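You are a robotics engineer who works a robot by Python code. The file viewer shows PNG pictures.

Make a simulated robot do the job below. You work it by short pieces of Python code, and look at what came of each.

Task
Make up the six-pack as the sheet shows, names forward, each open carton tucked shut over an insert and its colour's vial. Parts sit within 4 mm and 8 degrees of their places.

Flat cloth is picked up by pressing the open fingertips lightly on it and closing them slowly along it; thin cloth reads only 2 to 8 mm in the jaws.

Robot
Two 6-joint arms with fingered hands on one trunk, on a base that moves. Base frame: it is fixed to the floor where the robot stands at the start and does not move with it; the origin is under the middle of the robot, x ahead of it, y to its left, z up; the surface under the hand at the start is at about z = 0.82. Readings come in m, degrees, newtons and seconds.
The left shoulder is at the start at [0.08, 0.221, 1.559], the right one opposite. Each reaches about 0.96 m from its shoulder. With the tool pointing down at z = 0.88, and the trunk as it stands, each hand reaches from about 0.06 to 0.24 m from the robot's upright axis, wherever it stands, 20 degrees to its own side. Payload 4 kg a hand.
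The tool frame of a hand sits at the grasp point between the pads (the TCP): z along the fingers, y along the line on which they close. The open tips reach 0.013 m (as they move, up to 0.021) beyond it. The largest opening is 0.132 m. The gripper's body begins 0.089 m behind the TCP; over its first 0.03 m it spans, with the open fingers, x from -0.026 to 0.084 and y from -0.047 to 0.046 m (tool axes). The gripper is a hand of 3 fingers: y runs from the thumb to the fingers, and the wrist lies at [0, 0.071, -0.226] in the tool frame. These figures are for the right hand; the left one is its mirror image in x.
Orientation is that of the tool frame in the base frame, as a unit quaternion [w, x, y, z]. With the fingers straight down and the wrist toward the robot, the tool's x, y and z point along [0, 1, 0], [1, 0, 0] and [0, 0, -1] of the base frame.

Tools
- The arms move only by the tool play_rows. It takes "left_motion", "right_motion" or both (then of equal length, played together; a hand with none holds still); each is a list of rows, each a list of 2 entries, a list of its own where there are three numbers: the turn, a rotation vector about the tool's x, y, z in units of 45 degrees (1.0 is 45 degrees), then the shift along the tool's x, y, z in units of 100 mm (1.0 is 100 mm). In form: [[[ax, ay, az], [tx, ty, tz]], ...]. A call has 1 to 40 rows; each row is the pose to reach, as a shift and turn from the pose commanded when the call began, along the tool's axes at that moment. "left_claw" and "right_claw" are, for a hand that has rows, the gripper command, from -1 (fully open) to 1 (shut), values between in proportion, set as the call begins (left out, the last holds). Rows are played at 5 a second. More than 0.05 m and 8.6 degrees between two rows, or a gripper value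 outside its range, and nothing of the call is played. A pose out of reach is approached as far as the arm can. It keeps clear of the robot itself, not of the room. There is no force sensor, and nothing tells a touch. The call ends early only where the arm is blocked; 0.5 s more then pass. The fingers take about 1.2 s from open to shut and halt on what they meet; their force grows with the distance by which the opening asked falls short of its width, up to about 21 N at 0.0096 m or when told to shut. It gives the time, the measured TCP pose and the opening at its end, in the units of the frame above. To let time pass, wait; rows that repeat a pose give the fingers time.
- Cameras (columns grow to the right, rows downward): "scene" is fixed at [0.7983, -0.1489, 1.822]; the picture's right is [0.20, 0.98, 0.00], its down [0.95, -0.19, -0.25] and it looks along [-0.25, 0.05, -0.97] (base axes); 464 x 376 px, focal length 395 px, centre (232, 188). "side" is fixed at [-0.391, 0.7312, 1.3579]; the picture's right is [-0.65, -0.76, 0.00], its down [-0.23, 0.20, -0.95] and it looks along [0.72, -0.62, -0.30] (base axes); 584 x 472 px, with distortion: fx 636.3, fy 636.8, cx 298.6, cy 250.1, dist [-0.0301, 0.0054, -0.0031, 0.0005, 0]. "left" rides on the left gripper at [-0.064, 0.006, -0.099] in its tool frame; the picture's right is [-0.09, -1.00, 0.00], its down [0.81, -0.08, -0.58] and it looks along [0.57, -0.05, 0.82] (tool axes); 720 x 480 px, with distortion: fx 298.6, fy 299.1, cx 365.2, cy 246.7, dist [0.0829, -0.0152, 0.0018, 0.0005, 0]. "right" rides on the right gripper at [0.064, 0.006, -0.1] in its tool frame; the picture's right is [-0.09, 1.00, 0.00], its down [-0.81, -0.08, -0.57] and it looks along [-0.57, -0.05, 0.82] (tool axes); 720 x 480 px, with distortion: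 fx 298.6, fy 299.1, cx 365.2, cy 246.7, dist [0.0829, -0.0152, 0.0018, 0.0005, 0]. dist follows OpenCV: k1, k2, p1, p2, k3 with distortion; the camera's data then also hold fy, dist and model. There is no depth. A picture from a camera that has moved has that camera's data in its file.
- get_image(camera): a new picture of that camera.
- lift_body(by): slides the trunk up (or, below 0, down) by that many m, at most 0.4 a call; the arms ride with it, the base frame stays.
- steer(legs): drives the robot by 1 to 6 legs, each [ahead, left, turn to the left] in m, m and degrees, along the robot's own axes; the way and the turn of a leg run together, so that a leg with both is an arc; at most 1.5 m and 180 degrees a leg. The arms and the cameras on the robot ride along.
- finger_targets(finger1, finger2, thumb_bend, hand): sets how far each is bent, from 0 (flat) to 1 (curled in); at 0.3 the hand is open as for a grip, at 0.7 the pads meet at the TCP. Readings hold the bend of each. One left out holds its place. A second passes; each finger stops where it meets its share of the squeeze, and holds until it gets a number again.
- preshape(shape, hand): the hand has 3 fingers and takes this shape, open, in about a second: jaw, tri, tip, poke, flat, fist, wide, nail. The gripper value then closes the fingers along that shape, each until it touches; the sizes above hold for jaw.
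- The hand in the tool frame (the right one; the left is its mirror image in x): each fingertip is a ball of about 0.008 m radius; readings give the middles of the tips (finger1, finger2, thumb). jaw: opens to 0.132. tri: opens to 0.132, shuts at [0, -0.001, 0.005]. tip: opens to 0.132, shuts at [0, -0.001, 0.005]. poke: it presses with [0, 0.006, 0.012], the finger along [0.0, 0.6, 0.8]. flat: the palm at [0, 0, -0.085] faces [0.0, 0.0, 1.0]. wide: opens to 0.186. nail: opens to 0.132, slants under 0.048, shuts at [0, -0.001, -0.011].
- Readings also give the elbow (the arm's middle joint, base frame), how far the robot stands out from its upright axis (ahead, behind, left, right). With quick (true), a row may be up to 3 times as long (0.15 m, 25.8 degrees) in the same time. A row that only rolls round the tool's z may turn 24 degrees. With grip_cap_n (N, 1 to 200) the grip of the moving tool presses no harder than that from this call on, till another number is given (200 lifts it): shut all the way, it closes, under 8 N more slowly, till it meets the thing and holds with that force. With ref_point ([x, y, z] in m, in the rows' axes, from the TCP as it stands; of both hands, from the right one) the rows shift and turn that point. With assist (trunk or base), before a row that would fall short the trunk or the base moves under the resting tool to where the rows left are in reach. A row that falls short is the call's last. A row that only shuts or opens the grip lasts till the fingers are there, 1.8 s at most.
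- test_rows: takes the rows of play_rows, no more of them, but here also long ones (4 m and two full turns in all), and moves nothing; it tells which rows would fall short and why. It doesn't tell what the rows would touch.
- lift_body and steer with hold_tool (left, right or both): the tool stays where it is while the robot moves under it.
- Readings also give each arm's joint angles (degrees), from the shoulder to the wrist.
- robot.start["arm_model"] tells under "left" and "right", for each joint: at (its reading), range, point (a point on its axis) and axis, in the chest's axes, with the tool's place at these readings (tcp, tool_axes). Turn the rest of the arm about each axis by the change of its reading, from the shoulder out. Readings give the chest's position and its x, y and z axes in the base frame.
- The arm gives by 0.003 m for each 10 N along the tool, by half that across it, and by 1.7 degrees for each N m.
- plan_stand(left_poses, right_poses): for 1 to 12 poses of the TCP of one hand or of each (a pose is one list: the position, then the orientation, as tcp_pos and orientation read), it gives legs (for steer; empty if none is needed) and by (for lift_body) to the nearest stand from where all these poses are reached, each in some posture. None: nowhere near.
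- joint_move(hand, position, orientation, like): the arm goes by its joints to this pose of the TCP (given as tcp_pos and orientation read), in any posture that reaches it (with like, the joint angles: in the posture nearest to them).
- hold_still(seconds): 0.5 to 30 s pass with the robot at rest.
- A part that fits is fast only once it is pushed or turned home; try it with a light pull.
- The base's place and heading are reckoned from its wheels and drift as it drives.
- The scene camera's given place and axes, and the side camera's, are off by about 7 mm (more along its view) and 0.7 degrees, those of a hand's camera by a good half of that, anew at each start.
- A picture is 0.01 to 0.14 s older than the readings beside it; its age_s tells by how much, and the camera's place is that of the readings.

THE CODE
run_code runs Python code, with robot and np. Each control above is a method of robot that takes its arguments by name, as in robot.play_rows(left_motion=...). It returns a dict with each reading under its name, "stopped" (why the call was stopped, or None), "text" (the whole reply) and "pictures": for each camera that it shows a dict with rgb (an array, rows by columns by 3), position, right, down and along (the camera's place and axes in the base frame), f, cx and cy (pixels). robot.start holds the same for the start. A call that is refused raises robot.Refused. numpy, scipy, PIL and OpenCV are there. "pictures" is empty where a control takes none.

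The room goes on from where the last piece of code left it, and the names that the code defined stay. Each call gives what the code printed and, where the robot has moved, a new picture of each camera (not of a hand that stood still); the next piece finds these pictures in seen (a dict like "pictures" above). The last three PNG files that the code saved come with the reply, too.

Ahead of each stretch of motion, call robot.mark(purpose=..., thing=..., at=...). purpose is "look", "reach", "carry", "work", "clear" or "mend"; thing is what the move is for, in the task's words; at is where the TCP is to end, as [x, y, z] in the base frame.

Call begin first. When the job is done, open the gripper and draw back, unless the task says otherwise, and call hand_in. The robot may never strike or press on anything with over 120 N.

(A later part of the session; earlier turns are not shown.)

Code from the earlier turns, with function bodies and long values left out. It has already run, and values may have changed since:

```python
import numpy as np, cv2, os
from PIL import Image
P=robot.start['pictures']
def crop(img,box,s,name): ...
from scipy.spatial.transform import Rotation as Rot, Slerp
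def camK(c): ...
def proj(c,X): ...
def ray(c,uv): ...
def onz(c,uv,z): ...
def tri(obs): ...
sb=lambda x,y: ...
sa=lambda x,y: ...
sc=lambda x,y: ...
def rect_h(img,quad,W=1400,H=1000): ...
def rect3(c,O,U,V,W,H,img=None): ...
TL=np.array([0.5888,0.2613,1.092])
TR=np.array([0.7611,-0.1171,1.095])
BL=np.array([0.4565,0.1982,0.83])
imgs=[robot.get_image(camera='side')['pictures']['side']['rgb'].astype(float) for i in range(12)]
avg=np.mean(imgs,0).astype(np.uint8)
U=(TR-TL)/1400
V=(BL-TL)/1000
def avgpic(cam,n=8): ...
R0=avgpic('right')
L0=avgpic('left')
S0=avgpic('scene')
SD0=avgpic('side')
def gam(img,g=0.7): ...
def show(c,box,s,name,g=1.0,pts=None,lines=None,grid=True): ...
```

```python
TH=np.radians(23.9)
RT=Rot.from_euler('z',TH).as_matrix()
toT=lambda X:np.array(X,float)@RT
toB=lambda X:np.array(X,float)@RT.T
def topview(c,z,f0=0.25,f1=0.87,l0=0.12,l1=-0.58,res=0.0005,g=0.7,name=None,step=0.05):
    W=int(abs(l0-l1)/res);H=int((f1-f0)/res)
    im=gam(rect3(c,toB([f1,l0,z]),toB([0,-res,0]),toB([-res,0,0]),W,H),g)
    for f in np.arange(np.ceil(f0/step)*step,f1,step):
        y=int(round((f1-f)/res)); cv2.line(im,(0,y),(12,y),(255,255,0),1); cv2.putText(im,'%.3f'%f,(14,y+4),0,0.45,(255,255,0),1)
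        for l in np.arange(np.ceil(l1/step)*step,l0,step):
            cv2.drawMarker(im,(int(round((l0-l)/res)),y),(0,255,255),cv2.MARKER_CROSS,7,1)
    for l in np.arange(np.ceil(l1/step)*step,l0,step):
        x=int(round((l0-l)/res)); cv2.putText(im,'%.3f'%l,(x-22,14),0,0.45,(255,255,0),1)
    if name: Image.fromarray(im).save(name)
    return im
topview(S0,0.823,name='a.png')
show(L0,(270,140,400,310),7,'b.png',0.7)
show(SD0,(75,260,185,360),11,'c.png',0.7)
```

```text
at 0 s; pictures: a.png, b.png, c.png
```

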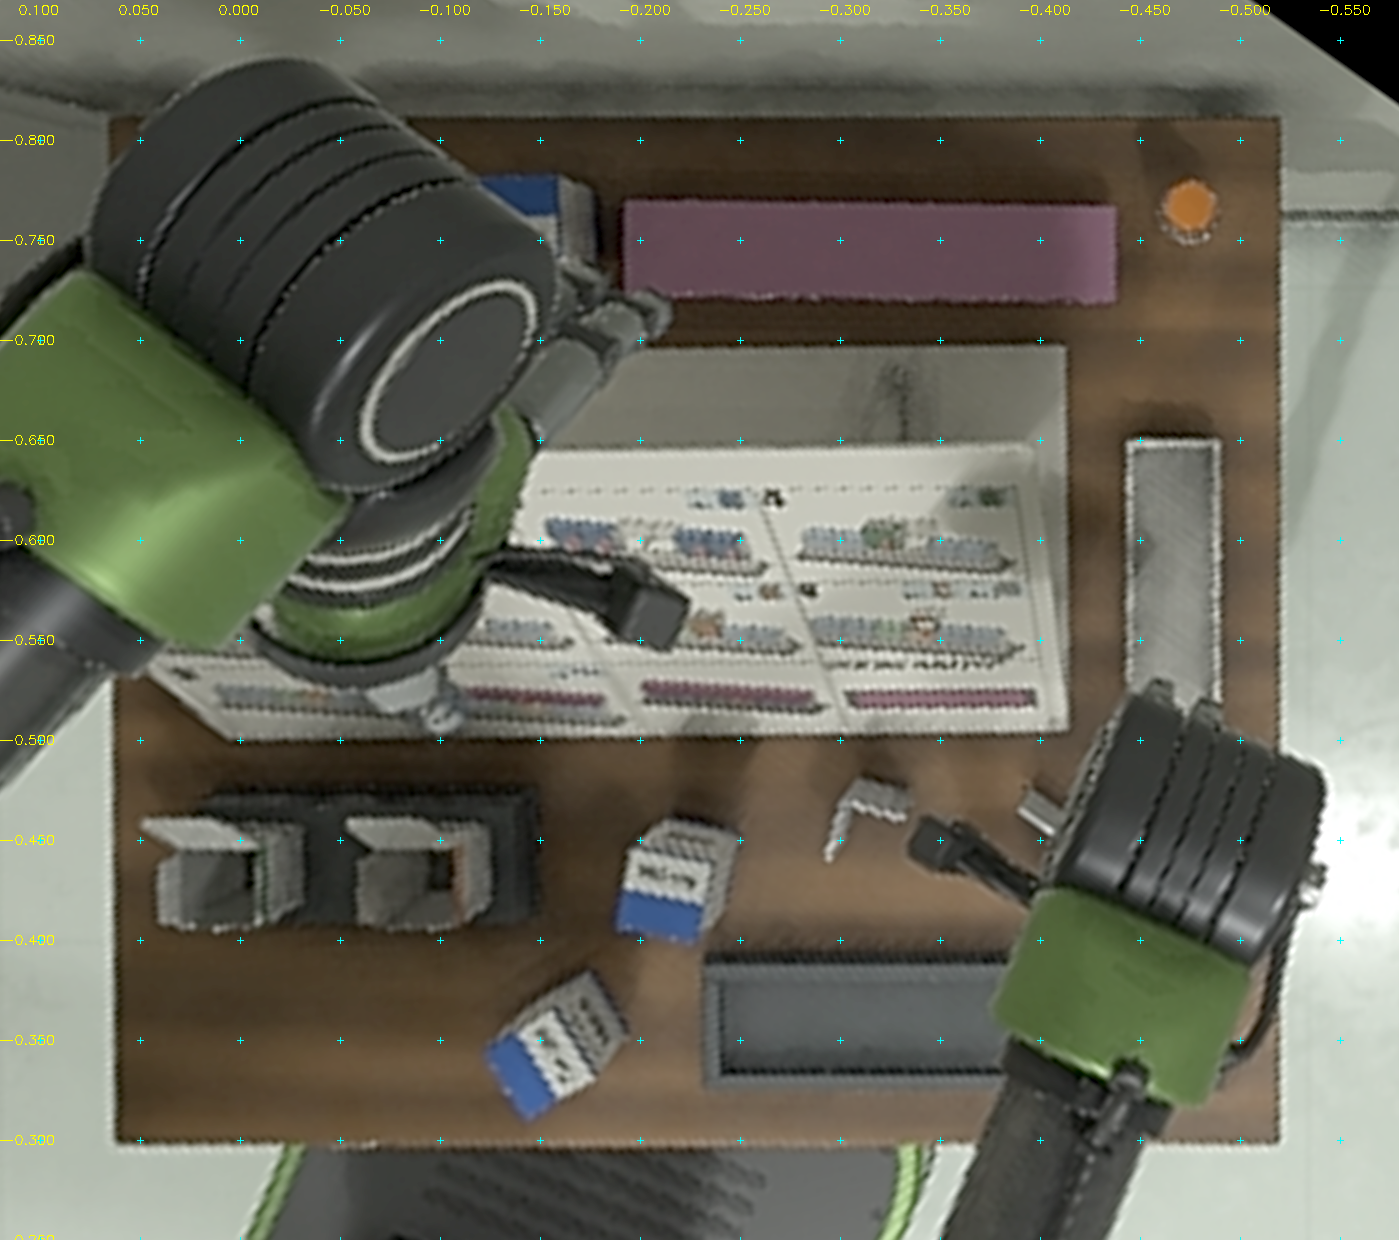

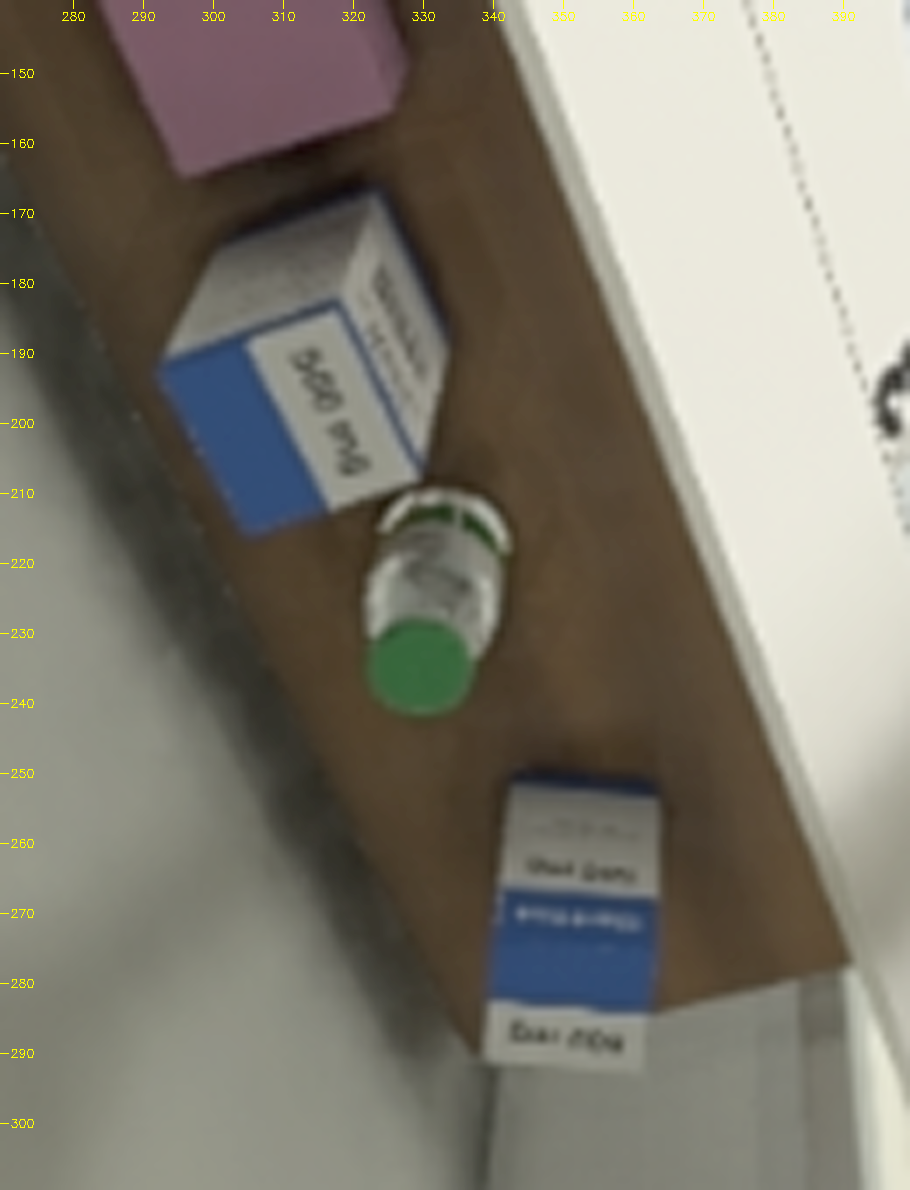

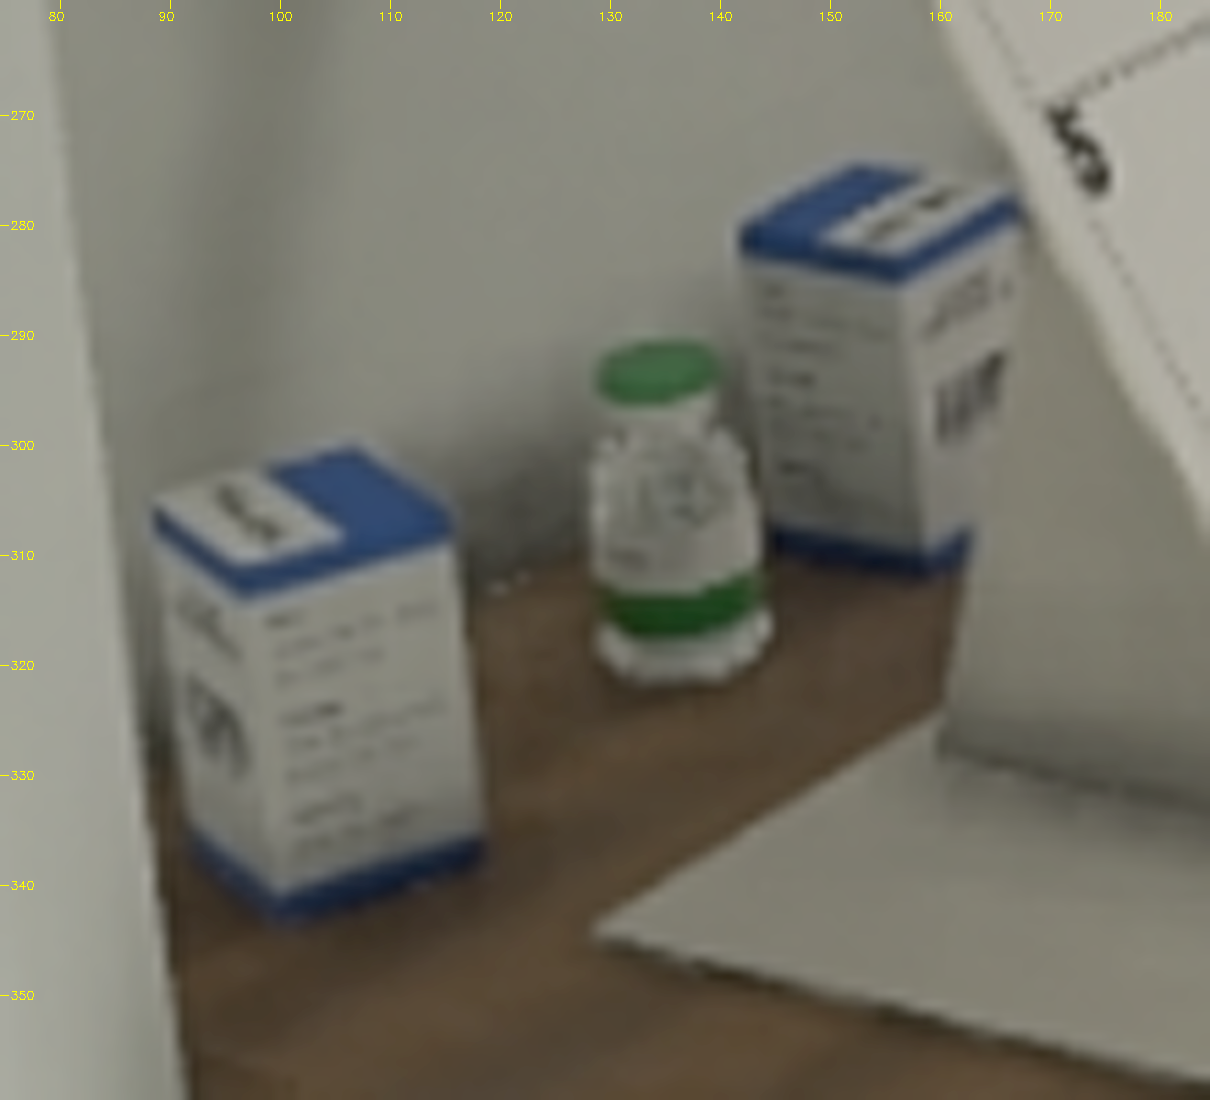

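```python
AM=robot.start['arm_model']
def q2R(q): return Rot.from_quat([q[1],q[2],q[3],q[0]]).as_matrix()
def R2q(R):
    q=Rot.from_matrix(R).as_quat(); return [q[3],q[0],q[1],q[2]]
def rodr(a,t):
    a=np.asarray(a,float);a=a/np.linalg.norm(a);K=np.array([[0,-a[2],a[1]],[a[2],0,-a[0]],[-a[1],a[0],0]])
    return np.eye(3)+np.sin(t)*K+(1-np.cos(t))*K@K
JI=[0,1,3,4,5,6]
def fk(hand,q,chest):
    # q: 7 joint angles deg; chest=(pos,R). returns tcp,R,list of (point,axis,Rlink,tlink)
    m=AM[hand];R=chest[1].copy();t=np.array(chest[0],float);out=[]
    for i in JI:
        p=np.array(m['point'][i]);a=np.array(m['axis'][i])
        Rj=rodr(a,np.radians(q[i]-m['at'][i]))
        pw=R@p+t;aw=R@a
        t=t+R@(p-Rj@p);R=R@Rj
        out.append((pw,aw,R.copy(),t.copy()))
    Rt=np.array(m['tool_axes']).T
    u,_,v=np.linalg.svd(Rt);Rt=u@v
    return R@np.array(m['tcp'])+t,R@Rt,out
def chest_of(r): 
    u,_,v=np.linalg.svd(np.array(r['chest axes']).T); return (np.array(r['chest position']),u@v)
st=robot.start
lines=[]
for h in ['left','right']:
    p,R,o=fk(h,st[h+'_joint angles'],chest_of(st))
    print(h,p,st[h+'_tcp_pos'],R2q(R),[x[0] for x in o],st[h+'_elbow'])
    pts=[x[0] for x in o]+[p]
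    lines.append(pts)
    for k in (2,4): lines.append(([o[k][0]-0.05*o[k][1],o[k][0]+0.05*o[k][1]],(255,0,0)))
show(S0,(0,0,464,376),3.2,'a.png',0.6,lines=lines)
show(SD0,(140,0,584,280),3.2,'b.png',0.7,lines=lines)
show(SD0,(0,200,584,472),2.5,'c.png',0.6)
for z in (0.15,0.2,0.25,0.3):
    print(z,onz(S0,[(174.5,85),(182,140),(281,88),(274,62),(200,95),(257,85),(192,60),(259,50)],z)[:,:2].round(3).tolist())
print('wall',toT(onz(S0,[sb(300,1238),sb(455,1120)],0)))
```

```text
left [0.6771 0.0262 1.1552] [0.6814, 0.0262, 1.1517] [np.float64(0.0015591566576330798), np.float64(0.7076603667804603), np.float64(0.7065495029773396), np.float64(0.0014745036912717183)] [array([0.0796, 0.2212, 1.6628]), array([0.0796, 0.2213, 1.5592]), array([0.4369, 0.1168, 1.5001]), array([0.5301, 0.0895, 1.437 ]), array([0.7468, 0.0261, 1.3812]), array([0.702 , 0.0262, 1.3273])] [0.4367, 0.1199, 1.499]
right [ 0.5967 -0.2204  0.9448] [0.6002, -0.2226, 0.9422] [np.float64(0.0012630978922265458), np.float64(0.7071059349213304), np.float64(0.7071054939562659), np.float64(0.0011923923897359545)] [array([ 0.0796, -0.2204,  1.6629]), array([ 0.0796, -0.2204,  1.5593]), array([ 0.3441, -0.2204,  1.2908]), array([ 0.4411, -0.2204,  1.2273]), array([ 0.6666, -0.2204,  1.1706]), array([ 0.6218, -0.2204,  1.1169])] [0.3437, -0.2216, 1.2926]
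0.15 [[-0.171, -0.227], [0.107, -0.239], [-0.057, 0.258], [-0.197, 0.257], [-0.096, -0.119], [-0.094, 0.152], [-0.285, -0.124], [-0.274, 0.201]]
0.2 [[-0.142, -0.225], [0.128, -0.236], [-0.031, 0.246], [-0.167, 0.245], [-0.07, -0.12], [-0.067, 0.143], [-0.253, -0.125], [-0.242, 0.191]]
0.25 [[-0.113, -0.223], [0.149, -0.234], [-0.006, 0.234], [-0.137, 0.233], [-0.043, -0.121], [-0.041, 0.134], [-0.22, -0.125], [-0.21, 0.18]]
0.3 [[-0.084, -0.22], [0.169, -0.231], [0.02, 0.222], [-0.107, 0.221], [-0.016, -0.122], [-0.014, 0.125], [-0.188, -0.126], [-0.178, 0.17]]
wall [[ 0.8398 -0.7755  0.    ]
 [ 0.8392 -0.5727  0.    ]]
at 0 s; pictures: a.png, b.png, c.png
```

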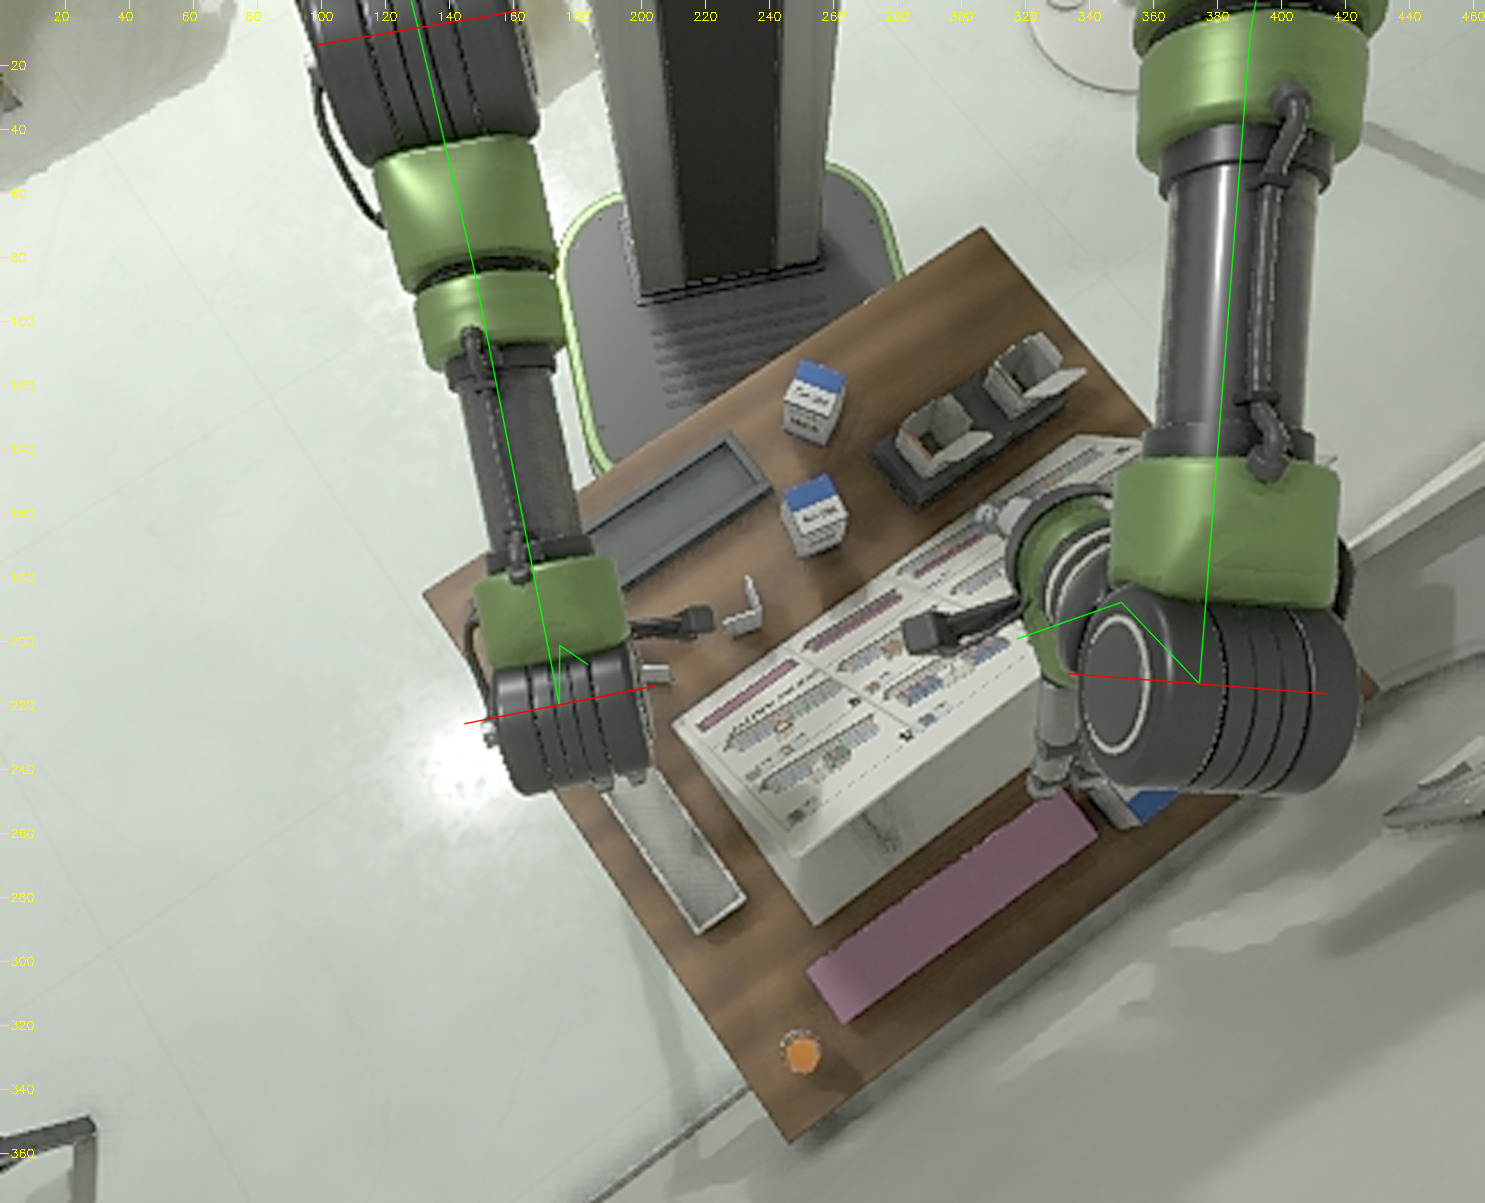

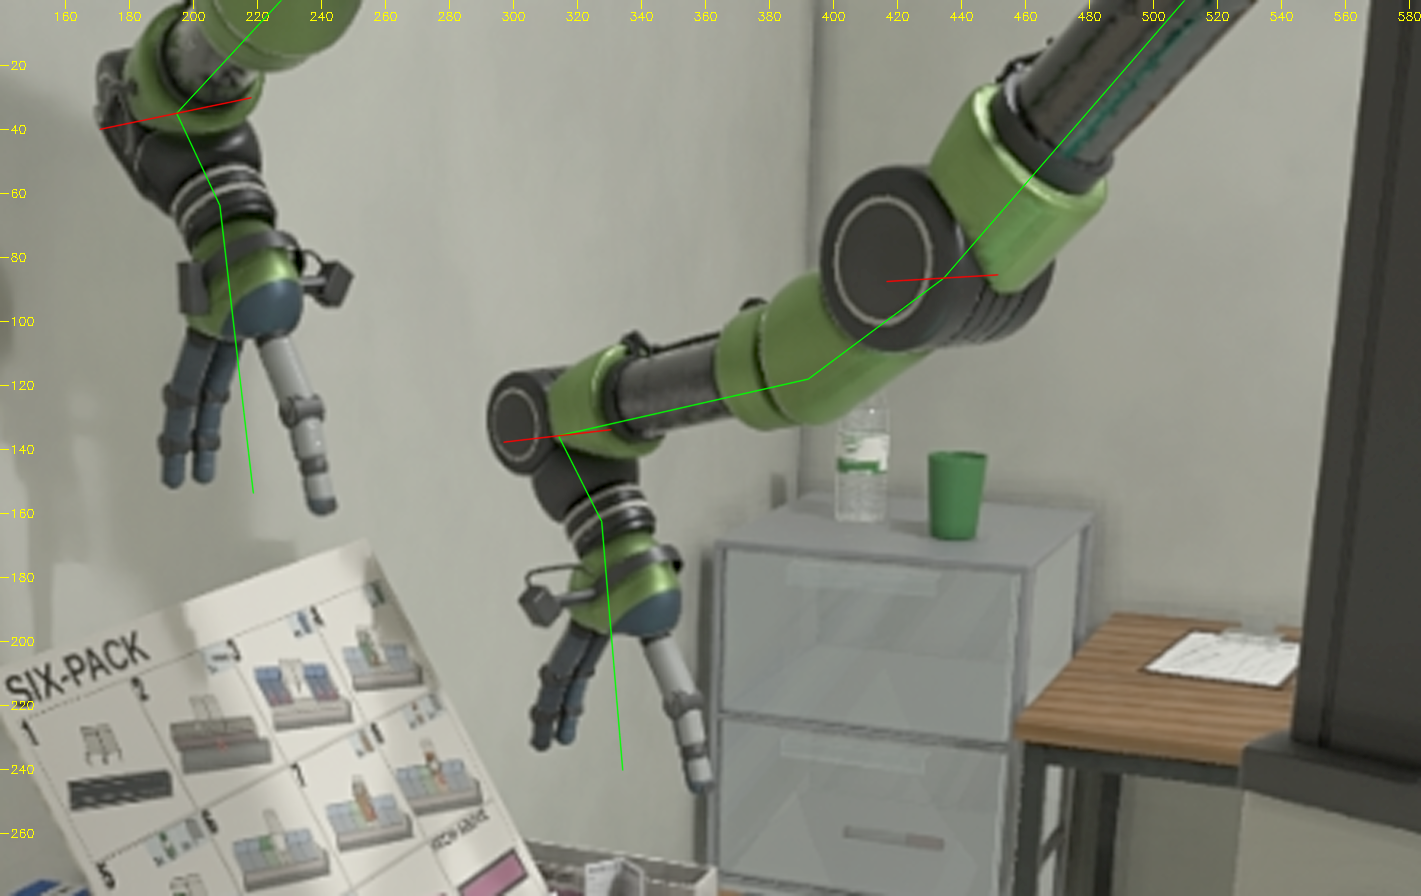

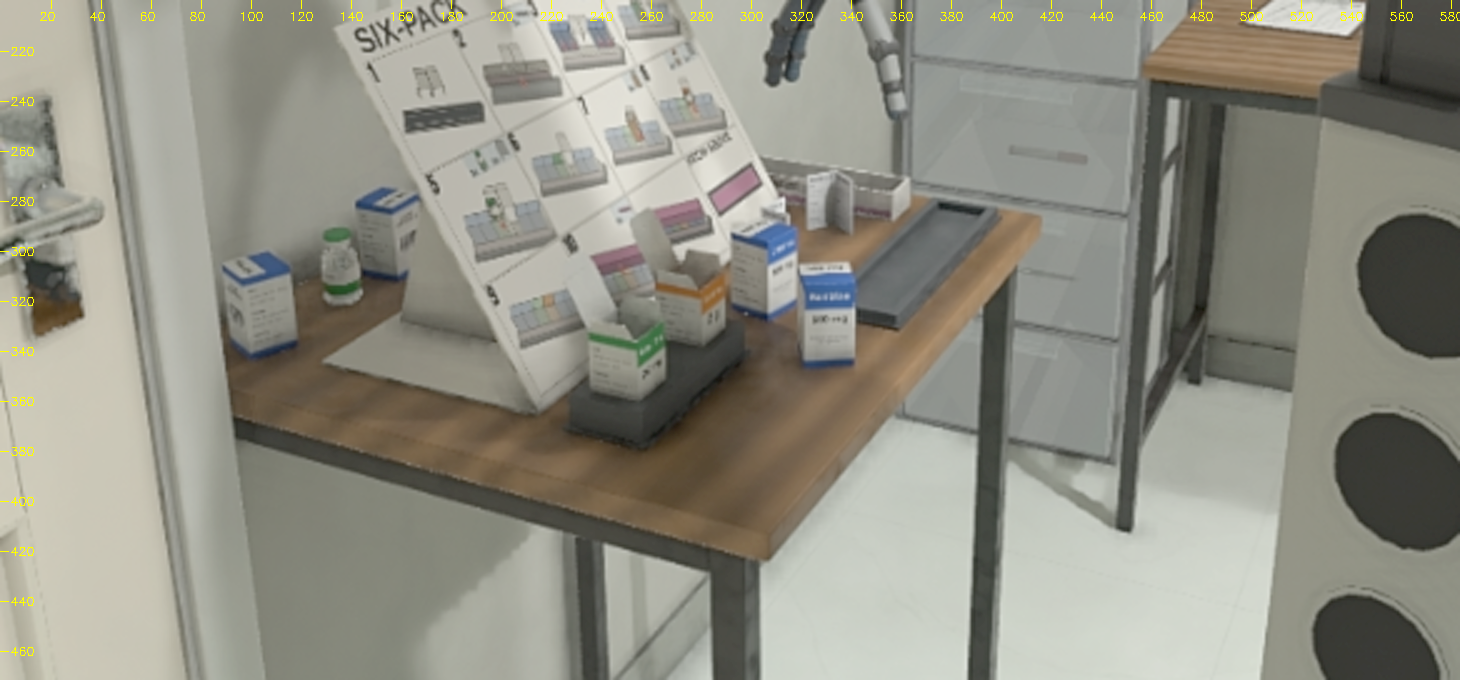

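```python
def Rx(a): a=np.radians(a);c,s=np.cos(a),np.sin(a);return np.array([[1,0,0],[0,c,-s],[0,s,c]])
def Ry(a): a=np.radians(a);c,s=np.cos(a),np.sin(a);return np.array([[c,0,s],[0,1,0],[-s,0,c]])
def Rz(a): a=np.radians(a);c,s=np.cos(a),np.sin(a);return np.array([[c,-s,0],[s,c,0],[0,0,1]])
DOWN=np.array([[0,1,0],[1,0,0],[0,0,-1.]])
R0W=Ry(129.8).T@DOWN
WR=np.array([0,0.071,-0.226]);L1=0.3768;L2=0.3441
LIM=np.array([[-107,107],[-66,124],[2,147],[-164,164],[-115,115],[-172,172.]])
def ik(hand,p,R,stand):
    # p,R and stand=(x,y,heading,shoulder z) in one and the same frame; returns solutions
    sg=1 if hand=='left' else -1
    Rb=Rz(stand[2]); sh=np.array([stand[0],stand[1],stand[3]])+Rb@np.array([0.080,sg*0.221,0])
    w=p+R@WR; d=Rb.T@(w-sh); az=np.degrees(np.arctan2(d[1],d[0])); r=np.hypot(d[0],d[1]); D=np.hypot(r,d[2])
    c=(D*D-L1*L1-L2*L2)/(2*L1*L2)
    if abs(c)>1: return []
    b=np.arccos(c); p1=np.degrees(np.arctan2(d[2],r)-np.arctan2(L2*np.sin(b),L1+L2*np.cos(b)))
    q2=p1+84.0;q4=np.degrees(b)+12.1;pf=q2+q4-89.8
    Rf=Rb@Rz(az)@Ry(-pf); el=sh+Rb@Rz(az)@Ry(-p1)@np.array([L1,0,0])
    M=Rf.T@R@R0W.T
    out=[]
    for s in (1,-1):
        bb=s*np.arccos(np.clip(M[0,0],-1,1))
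        a=np.degrees(np.arctan2(s*M[1,0],-s*M[2,0]));cc=np.degrees(np.arctan2(s*M[0,1],s*M[0,2]))
        q=np.array([sg*az,q2,q4,-sg*a,-np.degrees(bb),-sg*cc])
        out.append(dict(q=q,m=min((q-LIM[:,0]).min(),(LIM[:,1]-q).min()),sh=sh,el=el,w=w,fa=Rf[:,0],ax6=Rf@Rx(a)@np.array([0,1,0]),D=D))
    return out
for h in ['left','right']:
    print(h,[s['q'] for s in ik(h,np.array(st[h+'_tcp_pos']),q2R(st[h+'_orientation']),(0,0,0,1.559))])
# far parts by triangulation, table frame
print('C top corners',[toT(tri([(L0,a),(SD0,b)])[0]) for a,b in [((305,216.3),(141.7,280.5)),((330,208),(156,283.3)),((292,191.5),(152.5,274.5))]])
print('D top corners',[toT(tri([(L0,a),(SD0,b)])[0]) for a,b in [((338.3,291.3),(88.4,305.2)),((361.5,292.7),(96.6,311.7)),((363,274),(115.6,307)),((340.5,272.5),(106.3,300.2))]])
print('green vial top',toT(tri([(L0,(329.7,235)),(SD0,(134.3,292.8))])[0]))
print('A top',[toT(tri([(S0,a),(SD0,b),(L0,cc)])[0]) for a,b,cc in [((257.5,147.5),(306,294.5),sc(985,212)),((244,153.3),(318.3,290.2),sc(1025,68)),((264.7,160),(292,291.7),sc(862,226))]])
print('B top',[toT(tri([(S0,a),(SD0,b),(L0,cc)])[0]) for a,b,cc in [((264.2,116.8),(321.7,312.8),sc(1148,332)),((250,112),(341.7,312.2),sc(1279,238)),((258.5,129.5),(319,305),sc(1096,258))]])
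print('tray',[toT(tri([(R0,a),(SD0,b)])[0]) for a,b in [((298,202),(356.2,276)),((332,248),(363.2,270.2))]],toT(onz(R0,(717,66),0.85)))
print('insert2',[toT(tri([(R0,a),(SD0,b)])[0]) for a,b in [((271.5,139),(340.7,271.5)),((328.5,148.5),(333,267.3)),((330,85),(322,269.3))]])
print('jig',[toT(tri([(R0,a),(SD0,b)])[0]) for a,b in [((252.5,275.5),(398.5,282.3)),((311,248),(373.5,279))]],toT(tri([(S0,sb(428,298)),(SD0,(358.5,326))])[0]))
for u in (284,303): print('leg NL',[toT(onz(SD0,(u+2,465),z)).round(3) for z in (0.7,0.74)])
```

```text
left []
right [array([   0.1859,   40.591 ,   32.9582,   -0.0622, -113.6302,   -0.2195]), array([  0.1859,  40.591 ,  32.9582, 179.9378, 113.6302, 179.7805])]
C top corners [array([ 0.7599, -0.1485,  0.896 ]), array([ 0.7232, -0.1492,  0.8958]), array([ 0.7606, -0.1866,  0.8966])]
D top corners [array([ 0.769 , -0.0019,  0.8935]), array([0.7342, 0.0139, 0.8929]), array([ 0.7198, -0.0219,  0.8914]), array([ 0.7532, -0.0361,  0.893 ])]
green vial top [ 0.7433 -0.1043  0.887 ]
A top [array([ 0.4222, -0.2117,  0.9025]), array([ 0.4135, -0.2473,  0.8999]), array([ 0.457 , -0.2184,  0.9   ])]
B top [array([ 0.3639, -0.1502,  0.8981]), array([ 0.3321, -0.1696,  0.8979]), array([ 0.3834, -0.182 ,  0.898 ])]
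tray [array([ 0.405 , -0.4471,  0.8646]), array([ 0.4039, -0.4895,  0.8645])] [ 0.6373 -0.4954  0.85  ]
insert2 [array([ 0.4255, -0.4052,  0.8864]), array([ 0.4495, -0.4218,  0.8879]), array([ 0.4659, -0.3987,  0.8882])]
jig [array([ 0.3195, -0.4918,  0.8461]), array([ 0.3795, -0.4923,  0.8453])] [ 0.3262 -0.2403  0.8418]
leg NL [array([0.341, 0.032, 0.7  ]), array([0.317, 0.08 , 0.74 ])]
leg NL [array([0.313, 0.018, 0.7  ]), array([0.29 , 0.067, 0.74 ])]
at 0 s; pictures: none, as the robot has not moved
```

```python
def onplane(c,uv,n,d):
    t,D=ray(c,uv); t=toT(t);D=toT(D); n=np.array(n,float); s=(d-t@n)/(D@n); return t+D*s[:,None]
print('switch',onplane(SD0,[(78,112),(116,107),(119,152),(85,160)],[1,0,0],0.835))
print('door frame',onplane(SD0,[(58,100),(90,330),(40,200),(35,283)],[1,0,0],0.82))
print('strut foot',toT(onz(SD0,[(160.5,327.5),(199,335.5),(128.5,344.5)],0.828)))
def sd_box(P,c,h,R=np.eye(3)):
    q=np.abs((P-c)@R)-h
    return np.linalg.norm(np.maximum(q,0),axis=1)+np.minimum(q.max(1),0)
shR=Ry(np.degrees(np.arctan2(0.145,0.27)))
OBS={'sheet':(np.array([0.5745,-0.206,0.96]),np.array([0.004,0.211,0.155]),shR),
 'strutL':(np.array([0.63,-0.085,0.90]),np.array([0.05,0.003,0.08]),np.eye(3)),
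 'strutR':(np.array([0.63,-0.33,0.90]),np.array([0.05,0.003,0.08]),np.eye(3)),
 'wall':(np.array([0.94,0,1.2]),np.array([0.102,2,1.2]),np.eye(3)),
 'switch':(np.array([0.835,-0.065,1.16]),np.array([0.018,0.05,0.05]),np.eye(3)),
 'frame':(np.array([0.84,0.6,1.0]),np.array([0.03,0.53,1.1]),np.eye(3)),
 'table':(np.array([0.555,-0.229,0.80]),np.array([0.258,0.292,0.024]),np.eye(3))}
def hand_spheres(hand,width=0.07):
    sx=1 if hand=='right' else -1
    S=[([0,0.071,-0.226],0.041),([0,0.048,-0.198],0.041),([0,0.026,-0.172],0.039),([0,0.008,-0.145],0.04),([0,0,-0.118],0.044),([0,-0.022,-0.105],0.028),([0,0.04,-0.125],0.022),
       ([sx*0.068,0.006,-0.106],0.019),([sx*0.045,0.006,-0.112],0.012),([sx*0.062,0.012,-0.135],0.012)]
    w=width/2+0.008
    kn=0.028+0.42*w
    for x,s in ((0.012,1),(-0.012,1),(0,-1)):
        base=np.array([x,s*0.026,-0.085]);k=np.array([x,s*kn,-0.042]);tip=np.array([x,s*w,0.005])
        S+=[(base,0.012),((base+k)/2,0.012),(k,0.014),((k+tip)/2,0.011),(tip,0.008)]
    return np.array([s[0] for s in S],float),np.array([s[1] for s in S])
def arm_spheres(s):
    w,fa,el,sh=s['w'],s['fa'],s['el'],s['sh']
    S=[(w+s['ax6']*0.02,0.044),(w-s['ax6']*0.02,0.044),(w-fa*0.05,0.046),(w-fa*0.07,0.042)]
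    S+=[(w-fa*d,0.033) for d in (0.09,0.11,0.13,0.15,0.17)]+[(w-fa*0.2,0.048),(w-fa*0.23,0.05),(w-fa*0.27,0.055),(el,0.072)]
    S+=[(el+(sh-el)*t,0.055) for t in (0.25,0.5,0.75)]
    return np.array([x[0] for x in S]),np.array([x[1] for x in S])
def clear(hand,p,R,s,width=0.07,obs=None,skip=()):
    obs=OBS if obs is None else obs
    Ph,rh=hand_spheres(hand,width);Pa,ra=arm_spheres(s)
    Pp=np.r_[Ph@R.T+p,Pa];r=np.r_[rh,ra];best=(9,None,None)
    for k,(c,h,Ro) in obs.items():
        if k in skip: continue
        d=sd_box(Pp,c,h,Ro)-r;i=d.argmin()
        if d[i]<best[0]: best=(round(d[i],4),k,int(i))
    return best
def ori(yaw,ty=0,tx=0):
    # table frame: tool y points along yaw (deg from +f), then tilts about the tool's y and x
    return Rz(yaw)@DOWN@Ry(ty)@Rx(tx)
def search(hand,p,yaws,stand,zs=np.arange(1.587,1.15,-0.03),tys=range(-45,46,5),txs=(0,),width=0.06,top=3,skip=('table',)):
    res=[]
    for yaw in yaws:
      for ty in tys:
        for tx in txs:
          R=ori(yaw,ty,tx)
          for z in zs:
            for s in ik(hand,np.array(p),R,(stand[0],stand[1],stand[2],z)):
                if s['m']<3 or s['D']>0.717: continue
                c=clear(hand,np.array(p),R,s,width,skip=skip)
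                res.append((c[0],yaw,ty,tx,round(z,3),c[1:],s['q'].round(0).tolist()))
    res.sort(key=lambda r:-r[0]); return res[:top]
ST0=(0,0,-23.9)
for name,p,yaws in [('C',(0.742,-0.168,0.878),(0,90,180,-90)),('D',(0.744,-0.011,0.875),(67,-113,157,-23)),('gv',(0.743,-0.104,0.879),range(-180,180,30))]:
    for y in (yaws if name!='gv' else [None]):
        print(name,y,*search('left',p,[y] if y is not None else yaws,ST0,top=1 if y is not None else 4),sep='\n   ')
```

```text
switch [[ 0.835  -0.0892  1.2427]
 [ 0.835  -0.1952  1.2434]
 [ 0.835  -0.1929  1.1529]
 [ 0.835  -0.0949  1.1514]]
door frame [[ 0.82   -0.0284  1.2695]
 [ 0.82   -0.0446  0.817 ]
 [ 0.82    0.0391  1.1023]
 [ 0.82    0.0739  0.958 ]]
strut foot [[ 0.684  -0.0975  0.828 ]
 [ 0.5942 -0.1     0.828 ]
 [ 0.6912 -0.0093  0.828 ]]
C
   0
C
   90
   (np.float64(-0.0141), 90, 0, 0, np.float64(1.407), ('sheet', 30), [-1.0, 47.0, 35.0, 39.0, -69.0, 105.0])
C
   180
   (np.float64(-0.0256), 180, 45, 0, np.float64(1.167), ('sheet', 28), [5.0, 33.0, 92.0, 19.0, -71.0, -141.0])
C
   -90
   (np.float64(-0.0237), -90, 5, 0, np.float64(1.287), ('sheet', 28), [-12.0, 63.0, 24.0, -36.0, -107.0, -57.0])
D
   67
   (np.float64(0.0366), 67, -15, 0, np.float64(1.527), ('strutL', 22), [14.0, 37.0, 32.0, 45.0, -72.0, 55.0])
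D
   -113
   (np.float64(-0.0091), -113, -10, 0, np.float64(1.407), ('sheet', 30), [-0.0, 52.0, 26.0, -40.0, -89.0, -88.0])
D
   157
   (np.float64(0.0161), 157, 15, 0, np.float64(1.527), ('frame', 7), [13.0, 32.0, 41.0, 32.0, -39.0, 154.0])
D
   -23
gv
   None
   (np.float64(0.0169), 150, 35, 0, np.float64(1.437), ('strutL', 13), [12.0, 40.0, 37.0, 50.0, -53.0, 152.0])
   (np.float64(0.0169), 150, 35, 0, np.float64(1.437), ('strutL', 13), [12.0, 40.0, 37.0, -130.0, 53.0, -28.0])
   (np.float64(0.0169), 150, 35, 0, np.float64(1.407), ('strutL', 13), [12.0, 38.0, 47.0, 47.0, -58.0, 159.0])
   (np.float64(0.0169), 150, 35, 0, np.float64(1.407), ('strutL', 13), [12.0, 38.0, 47.0, -133.0, 58.0, -21.0])
at 0 s; pictures: none, as the robot has not moved
```

```python
def az(c,uv):
    t,D=ray(c,uv);t=toT(t);D=toT(D);return t[:2].round(3),np.degrees(np.arctan2(D[:,1],D[:,0])).round(1)
print(az(L0,[(338,295),(324,440),(385,290),(389,440),(394,290),(407,420),(403,300),(415,400),(432,425)]))
print(az(SD0,[(66,150),(92,350),(104,460),(38,200),(74,465),(30,200),(40,283)]))
print(az(S0,[(421,171),(462,141),(421,205),(460,190),(435,225)]))
show(L0,(280,240,500,480),5,'a.png',0.8)
show(S0,(380,100,464,280),6,'b.png',0.7)
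show(SD0,(0,0,200,472),2.5,'c.png',0.8)
```

```text
(array([ 0.614, -0.315]), array([64. , 64.4, 76.8, 75.4, 79.2, 78.9, 81.3, 80.8, 83.1]))
(array([-0.061,  0.827]), array([-44.3, -44.7, -44.6, -41.6, -41.7, -41. , -40.9]))
(array([ 0.67, -0.46]), array([86.2, 86.9, 78.4, 77.8, 72.1]))
at 0 s; pictures: a.png, b.png, c.png
```

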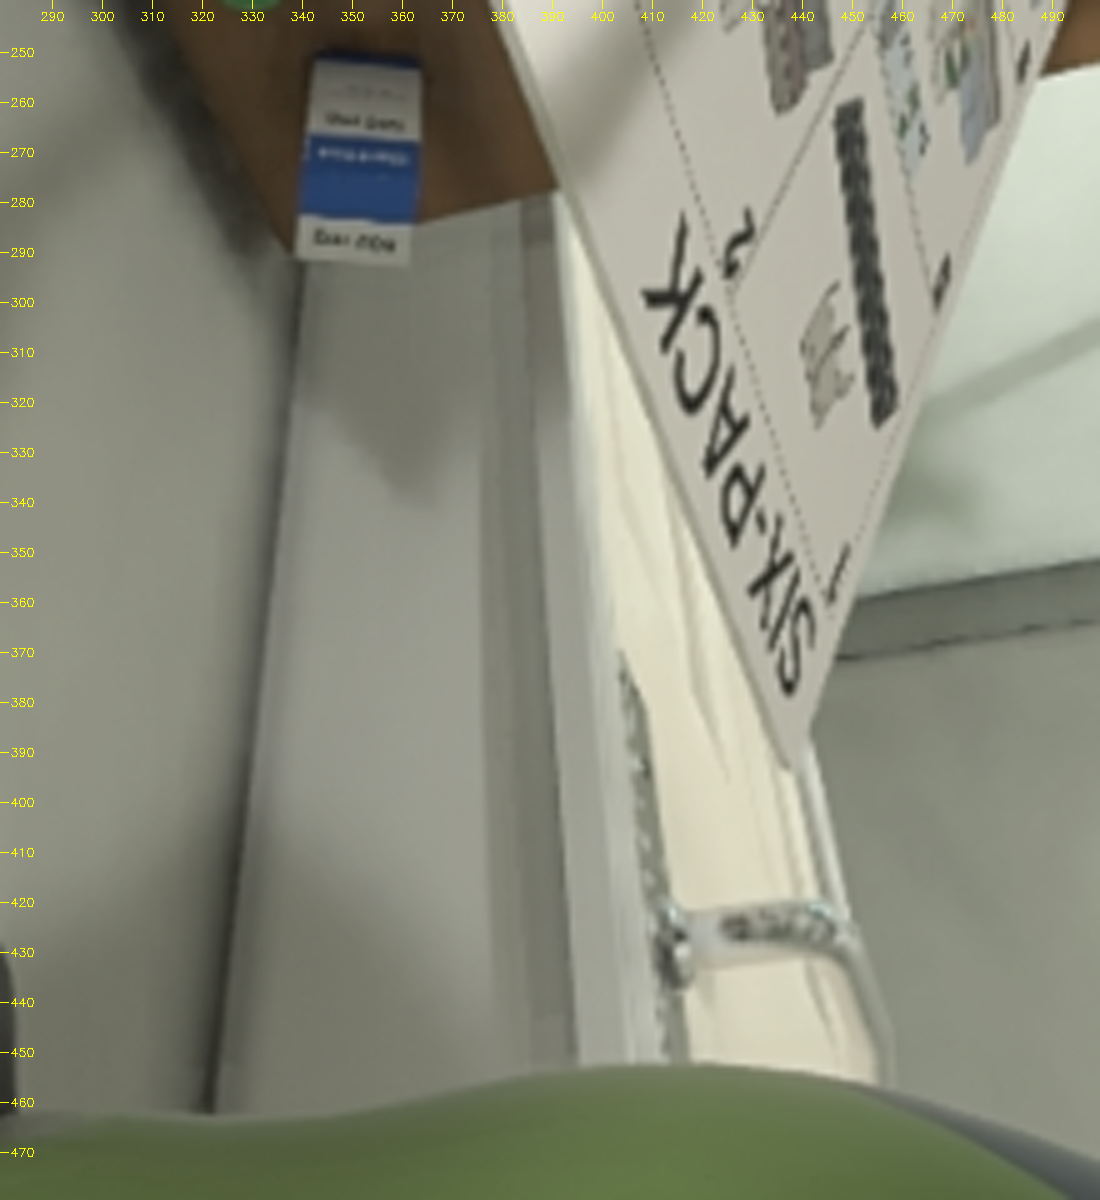

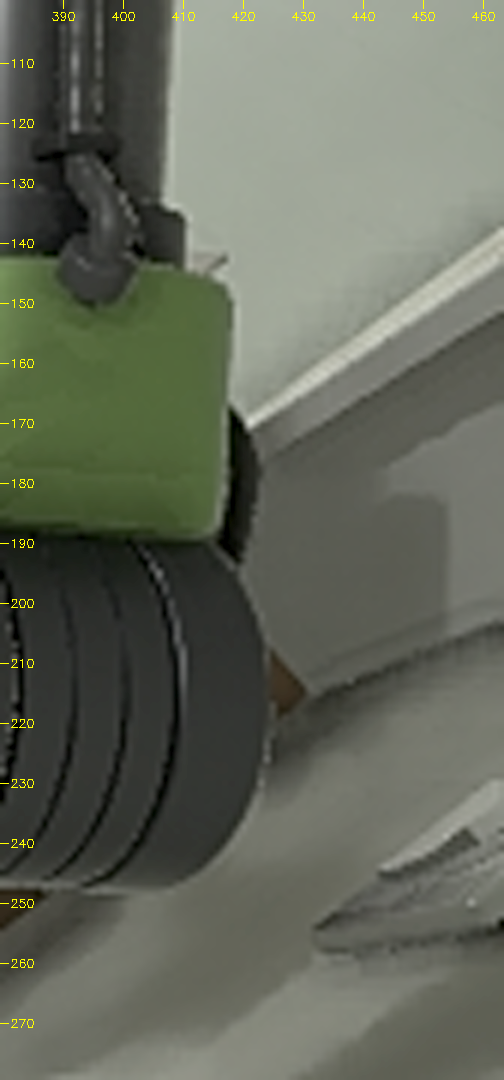

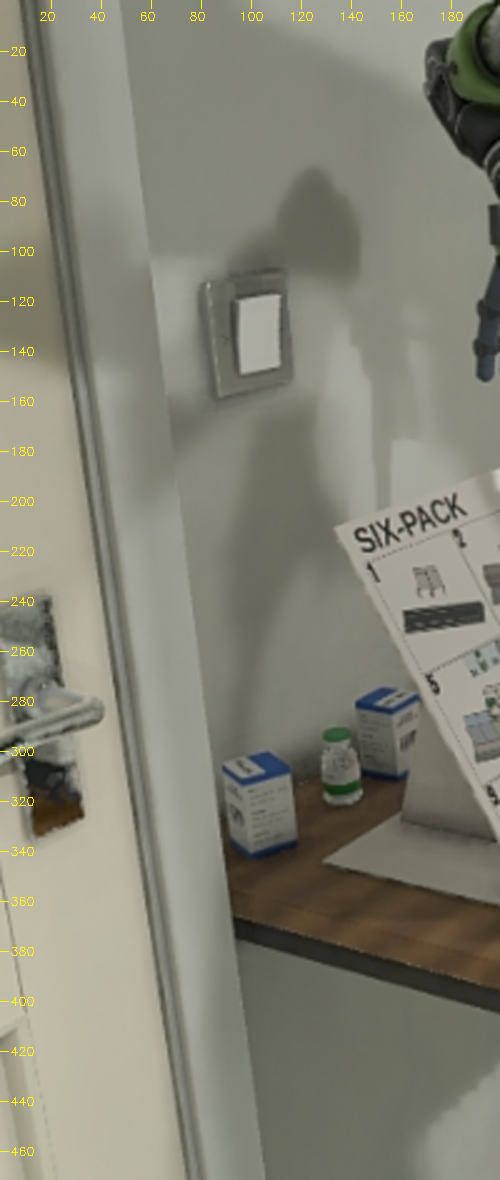

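```python
OBS['frame']=(np.array([0.785,0.6,1.0]),np.array([0.1,0.53,1.1]),np.eye(3))
OBS['handle']=(np.array([0.65,0.26,1.03]),np.array([0.04,0.09,0.05]),np.eye(3))
OBS['wall']=(np.array([0.93,0,1.2]),np.array([0.1,2,1.2]),np.eye(3))
OBS['switch']=(np.array([0.83,-0.135,1.2]),np.array([0.018,0.055,0.05]),np.eye(3))
OBS['strutL']=(np.array([0.62,-0.098,0.90]),np.array([0.055,0.003,0.08]),np.eye(3))
OBS['strutR']=(np.array([0.62,-0.32,0.90]),np.array([0.055,0.003,0.08]),np.eye(3))
LEGS=np.array([[a,b] for a0,b0 in [(0.308,0.015),(0.308,-0.508),(0.765,-0.508)] for a in (a0,a0+0.036) for b in (b0,b0+0.036)])
def baseclear(stand):
    Pq=(np.c_[LEGS-np.array(stand[:2]),np.zeros(len(LEGS))]@Rz(stand[2]))[:,:2]
    q=np.abs(Pq-np.array([-0.0,0]))-np.array([0.28-0.12,0.24-0.12])
    return (np.linalg.norm(np.maximum(q,0),axis=1)+np.minimum(q.max(1),0)-0.12).min()
print('now',baseclear(ST0))
import time;t0=time.time()
TG={'C':((0.742,-0.168,0.880),(0,90,180,-90)),'D':((0.744,-0.011,0.877),(67,-113,157,-23)),'gv':((0.743,-0.104,0.880),range(-180,180,45)),
    'lid':((0.742,-0.32,0.842),(0,180)),'ov':((0.762,-0.478,0.88),range(-180,180,45))}
def best(name,hand,stand):
    p,y=TG[name]; r=search(hand,p,y,stand,zs=np.arange(1.58,1.15,-0.04),tys=range(-40,41,10),top=1)
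    return r[0] if r else None
for stand in [(0.01,-0.23,0),(0.04,-0.23,-20),(0.08,-0.23,-45),(0.04,-0.23,20),(0.08,-0.23,45),(0.45,-0.82,90),(0.3,-0.80,60),(0.1,-0.72,30)]:
    print(stand,round(baseclear(stand),3))
    for n in TG:
        for h in ('left','right'):
            b=best(n,h,stand)
            if b and b[0]>-0.005: print('   ',n,h,float(b[0]),b[1:4],float(b[4]),b[5:])
print(time.time()-t0)
```

```text
now -0.006732589146200146
(0.01, -0.23, 0) 0.064
    lid right 0.0066 (180, -40, 0) 1.18 (('sheet', 28), [1.0, 37.0, 78.0, 32.0, -72.0, -164.0])
    ov right 0.0476 (-90, 40, 0) 1.5 (('wall', 14), [11.0, 30.0, 41.0, 58.0, -58.0, 37.0])
(0.04, -0.23, -20) 0.055
    C left -0.0005 (90, 0, 0) 1.54 (('sheet', 28), [15.0, 34.0, 38.0, 42.0, -73.0, 82.0])
    D left 0.008 (-113, -10, 0) 1.54 (('sheet', 28), [16.0, 39.0, 27.0, -45.0, -68.0, -94.0])
    gv left 0.0093 (-45, 10, 0) 1.5 (('sheet', 30), [7.0, 41.0, 31.0, -28.0, -103.0, -27.0])
    lid right 0.0064 (180, -40, 0) 1.18 (('sheet', 27), [-20.0, 45.0, 62.0, 33.0, -65.0, -167.0])
    ov left 0.0476 (-90, 40, 0) 1.34 (('wall', 14), [-30.0, 54.0, 25.0, -52.0, -93.0, -22.0])
    ov right 0.0476 (-90, 40, 0) 1.46 (('wall', 14), [-12.0, 40.0, 31.0, 59.0, -56.0, 38.0])
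(0.08, -0.23, -45) 0.052
    C left -0.0016 (-90, -10, 0) 1.54 (('sheet', 31), [32.0, 21.0, 58.0, -37.0, -97.0, -80.0])
    D left 0.0037 (-23, 20, 0) 1.58 (('wall', 25), [47.0, 23.0, 45.0, -31.0, -100.0, -15.0])
    gv left 0.0095 (45, -10, 0) 1.58 (('sheet', 30), [57.0, 21.0, 51.0, 28.0, -102.0, 27.0])
    lid right 0.0022 (180, -40, 0) 1.18 (('sheet', 27), [-43.0, 61.0, 32.0, -140.0, 54.0, 1.0])
    ov left 0.0476 (-90, 40, 0) 1.5 (('wall', 14), [-7.0, 28.0, 44.0, -51.0, -91.0, -15.0])
    ov right 0.0476 (-90, 40, 0) 1.34 (('wall', 14), [-36.0, 49.0, 35.0, 52.0, -64.0, 50.0])
(0.04, -0.23, 20) 0.057
    C right -0.0046 (-90, 0, 0) 1.5 (('sheet', 28), [3.0, 36.0, 41.0, 41.0, -69.0, 95.0])
    gv right 0.0063 (-45, 10, 0) 1.46 (('sheet', 31), [-2.0, 47.0, 28.0, 40.0, -86.0, 56.0])
    lid right 0.0029 (180, -40, 0) 1.22 (('sheet', 28), [27.0, 20.0, 99.0, 35.0, -77.0, -166.0])
    ov right 0.0476 (-90, 40, 0) 1.58 (('wall', 14), [38.0, 19.0, 45.0, 62.0, -60.0, 25.0])
(0.08, -0.23, 45) 0.054
    C right 0.006 (90, 0, 0) 1.58 (('sheet', 28), [18.0, 26.0, 44.0, -35.0, -91.0, -56.0])
    D right 0.0044 (-23, 20, 0) 1.54 (('wall', 26), [21.0, 30.0, 41.0, 40.0, -90.0, 33.0])
    gv right 0.0117 (-45, 10, 0) 1.58 (('strutL', 5), [28.0, 23.0, 47.0, 39.0, -85.0, 50.0])
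    ov right 0.0476 (-90, 40, 0) 1.58 (('wall', 14), [79.0, 7.0, 61.0, 57.0, -75.0, 22.0])
(0.45, -0.82, 90) 0.032
    C right 0.001 (-90, 0, 0) 1.58 (('wall', 7), [8.0, 26.0, 44.0, 10.0, -31.0, 165.0])
    D right 0.0064 (-23, 30, 0) 1.42 (('wall', 26), [9.0, 40.0, 42.0, 42.0, -52.0, 75.0])
    gv right 0.008 (-135, -10, 0) 1.54 (('sheet', 25), [5.0, 37.0, 31.0, -32.0, -35.0, -115.0])
    lid left 0.0113 (180, -40, 0) 1.5 (('sheet', 25), [-58.0, 32.0, 31.0, -27.0, -10.0, 157.0])
    lid right 0.0134 (180, -40, 0) 1.58 (('strutR', 17), [-0.0, -8.0, 71.0, -65.0, -45.0, -34.0])
    ov left 0.0476 (-90, 40, 0) 1.58 (('wall', 14), [-64.0, 15.0, 50.0, -56.0, -25.0, -58.0])
    ov right 0.0476 (-90, 40, 0) 1.58 (('wall', 14), [-16.0, -22.0, 89.0, -61.0, -48.0, -144.0])
(0.3, -0.8, 60) -0.021
    C right 0.001 (-90, 0, 0) 1.42 (('wall', 7), [-11.0, 49.0, 31.0, 18.0, -43.0, 152.0])
    gv right 0.0019 (-45, 20, 0) 1.18 (('strutL', 5), [-12.0, 56.0, 55.0, 28.0, -77.0, 112.0])
    lid left 0.0134 (180, -40, 0) 1.46 (('strutR', 17), [-43.0, 33.0, 37.0, 136.0, 25.0, 2.0])
    lid right 0.0134 (180, -40, 0) 1.58 (('strutR', 17), [-10.0, 14.0, 44.0, -71.0, -27.0, -38.0])
    ov left 0.0476 (-90, 40, 0) 1.58 (('wall', 14), [-51.0, 26.0, 34.0, -69.0, -37.0, -33.0])
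    ov right 0.0476 (-90, 40, 0) 1.58 (('wall', 14), [-14.0, -7.0, 77.0, 136.0, 25.0, 2.0])
(0.1, -0.72, 30) 0.006
    lid left 0.0088 (180, -40, 0) 1.18 (('sheet', 27), [-28.0, 42.0, 69.0, -31.0, -66.0, 164.0])
    lid right 0.0133 (180, -40, 0) 1.42 (('sheet', 25), [-16.0, 33.0, 43.0, -17.0, -24.0, -107.0])
    ov left 0.0476 (-90, 40, 0) 1.46 (('wall', 14), [-36.0, 33.0, 44.0, -55.0, -57.0, -45.0])
    ov right 0.0476 (-90, 40, 0) 1.58 (('wall', 14), [-14.0, 24.0, 37.0, 44.0, -10.0, 79.0])
12.492022275924683
at 0 s; pictures: none, as the robot has not moved
```

```python
print(az(S0,[(432,215.5),(463,203.5)]))
for a,b in [((431.3,255),(116,153.5)),((433,258),(114,152))]:
    X,e=tri([(S0,a),(SD0,b)]);print('switch corner',toT(X),e)
show(S0,(415,215,464,275),12,'a.png',0.8)
show(SD0,(70,95,135,170),10,'b.png',0.8)
show(S0,(150,230,300,370),8,'c.png',0.8)
```

```text
(array([ 0.67, -0.46]), array([74.7, 74.8]))
switch corner [ 0.813  -0.1567  1.1571] [array([-1. , -0.2]), array([-0.8, -0.3])]
switch corner [ 0.8184 -0.1582  1.1592] [array([-0.6, -0.1]), array([-0.4, -0.2])]
at 0 s; pictures: a.png, b.png, c.png
```

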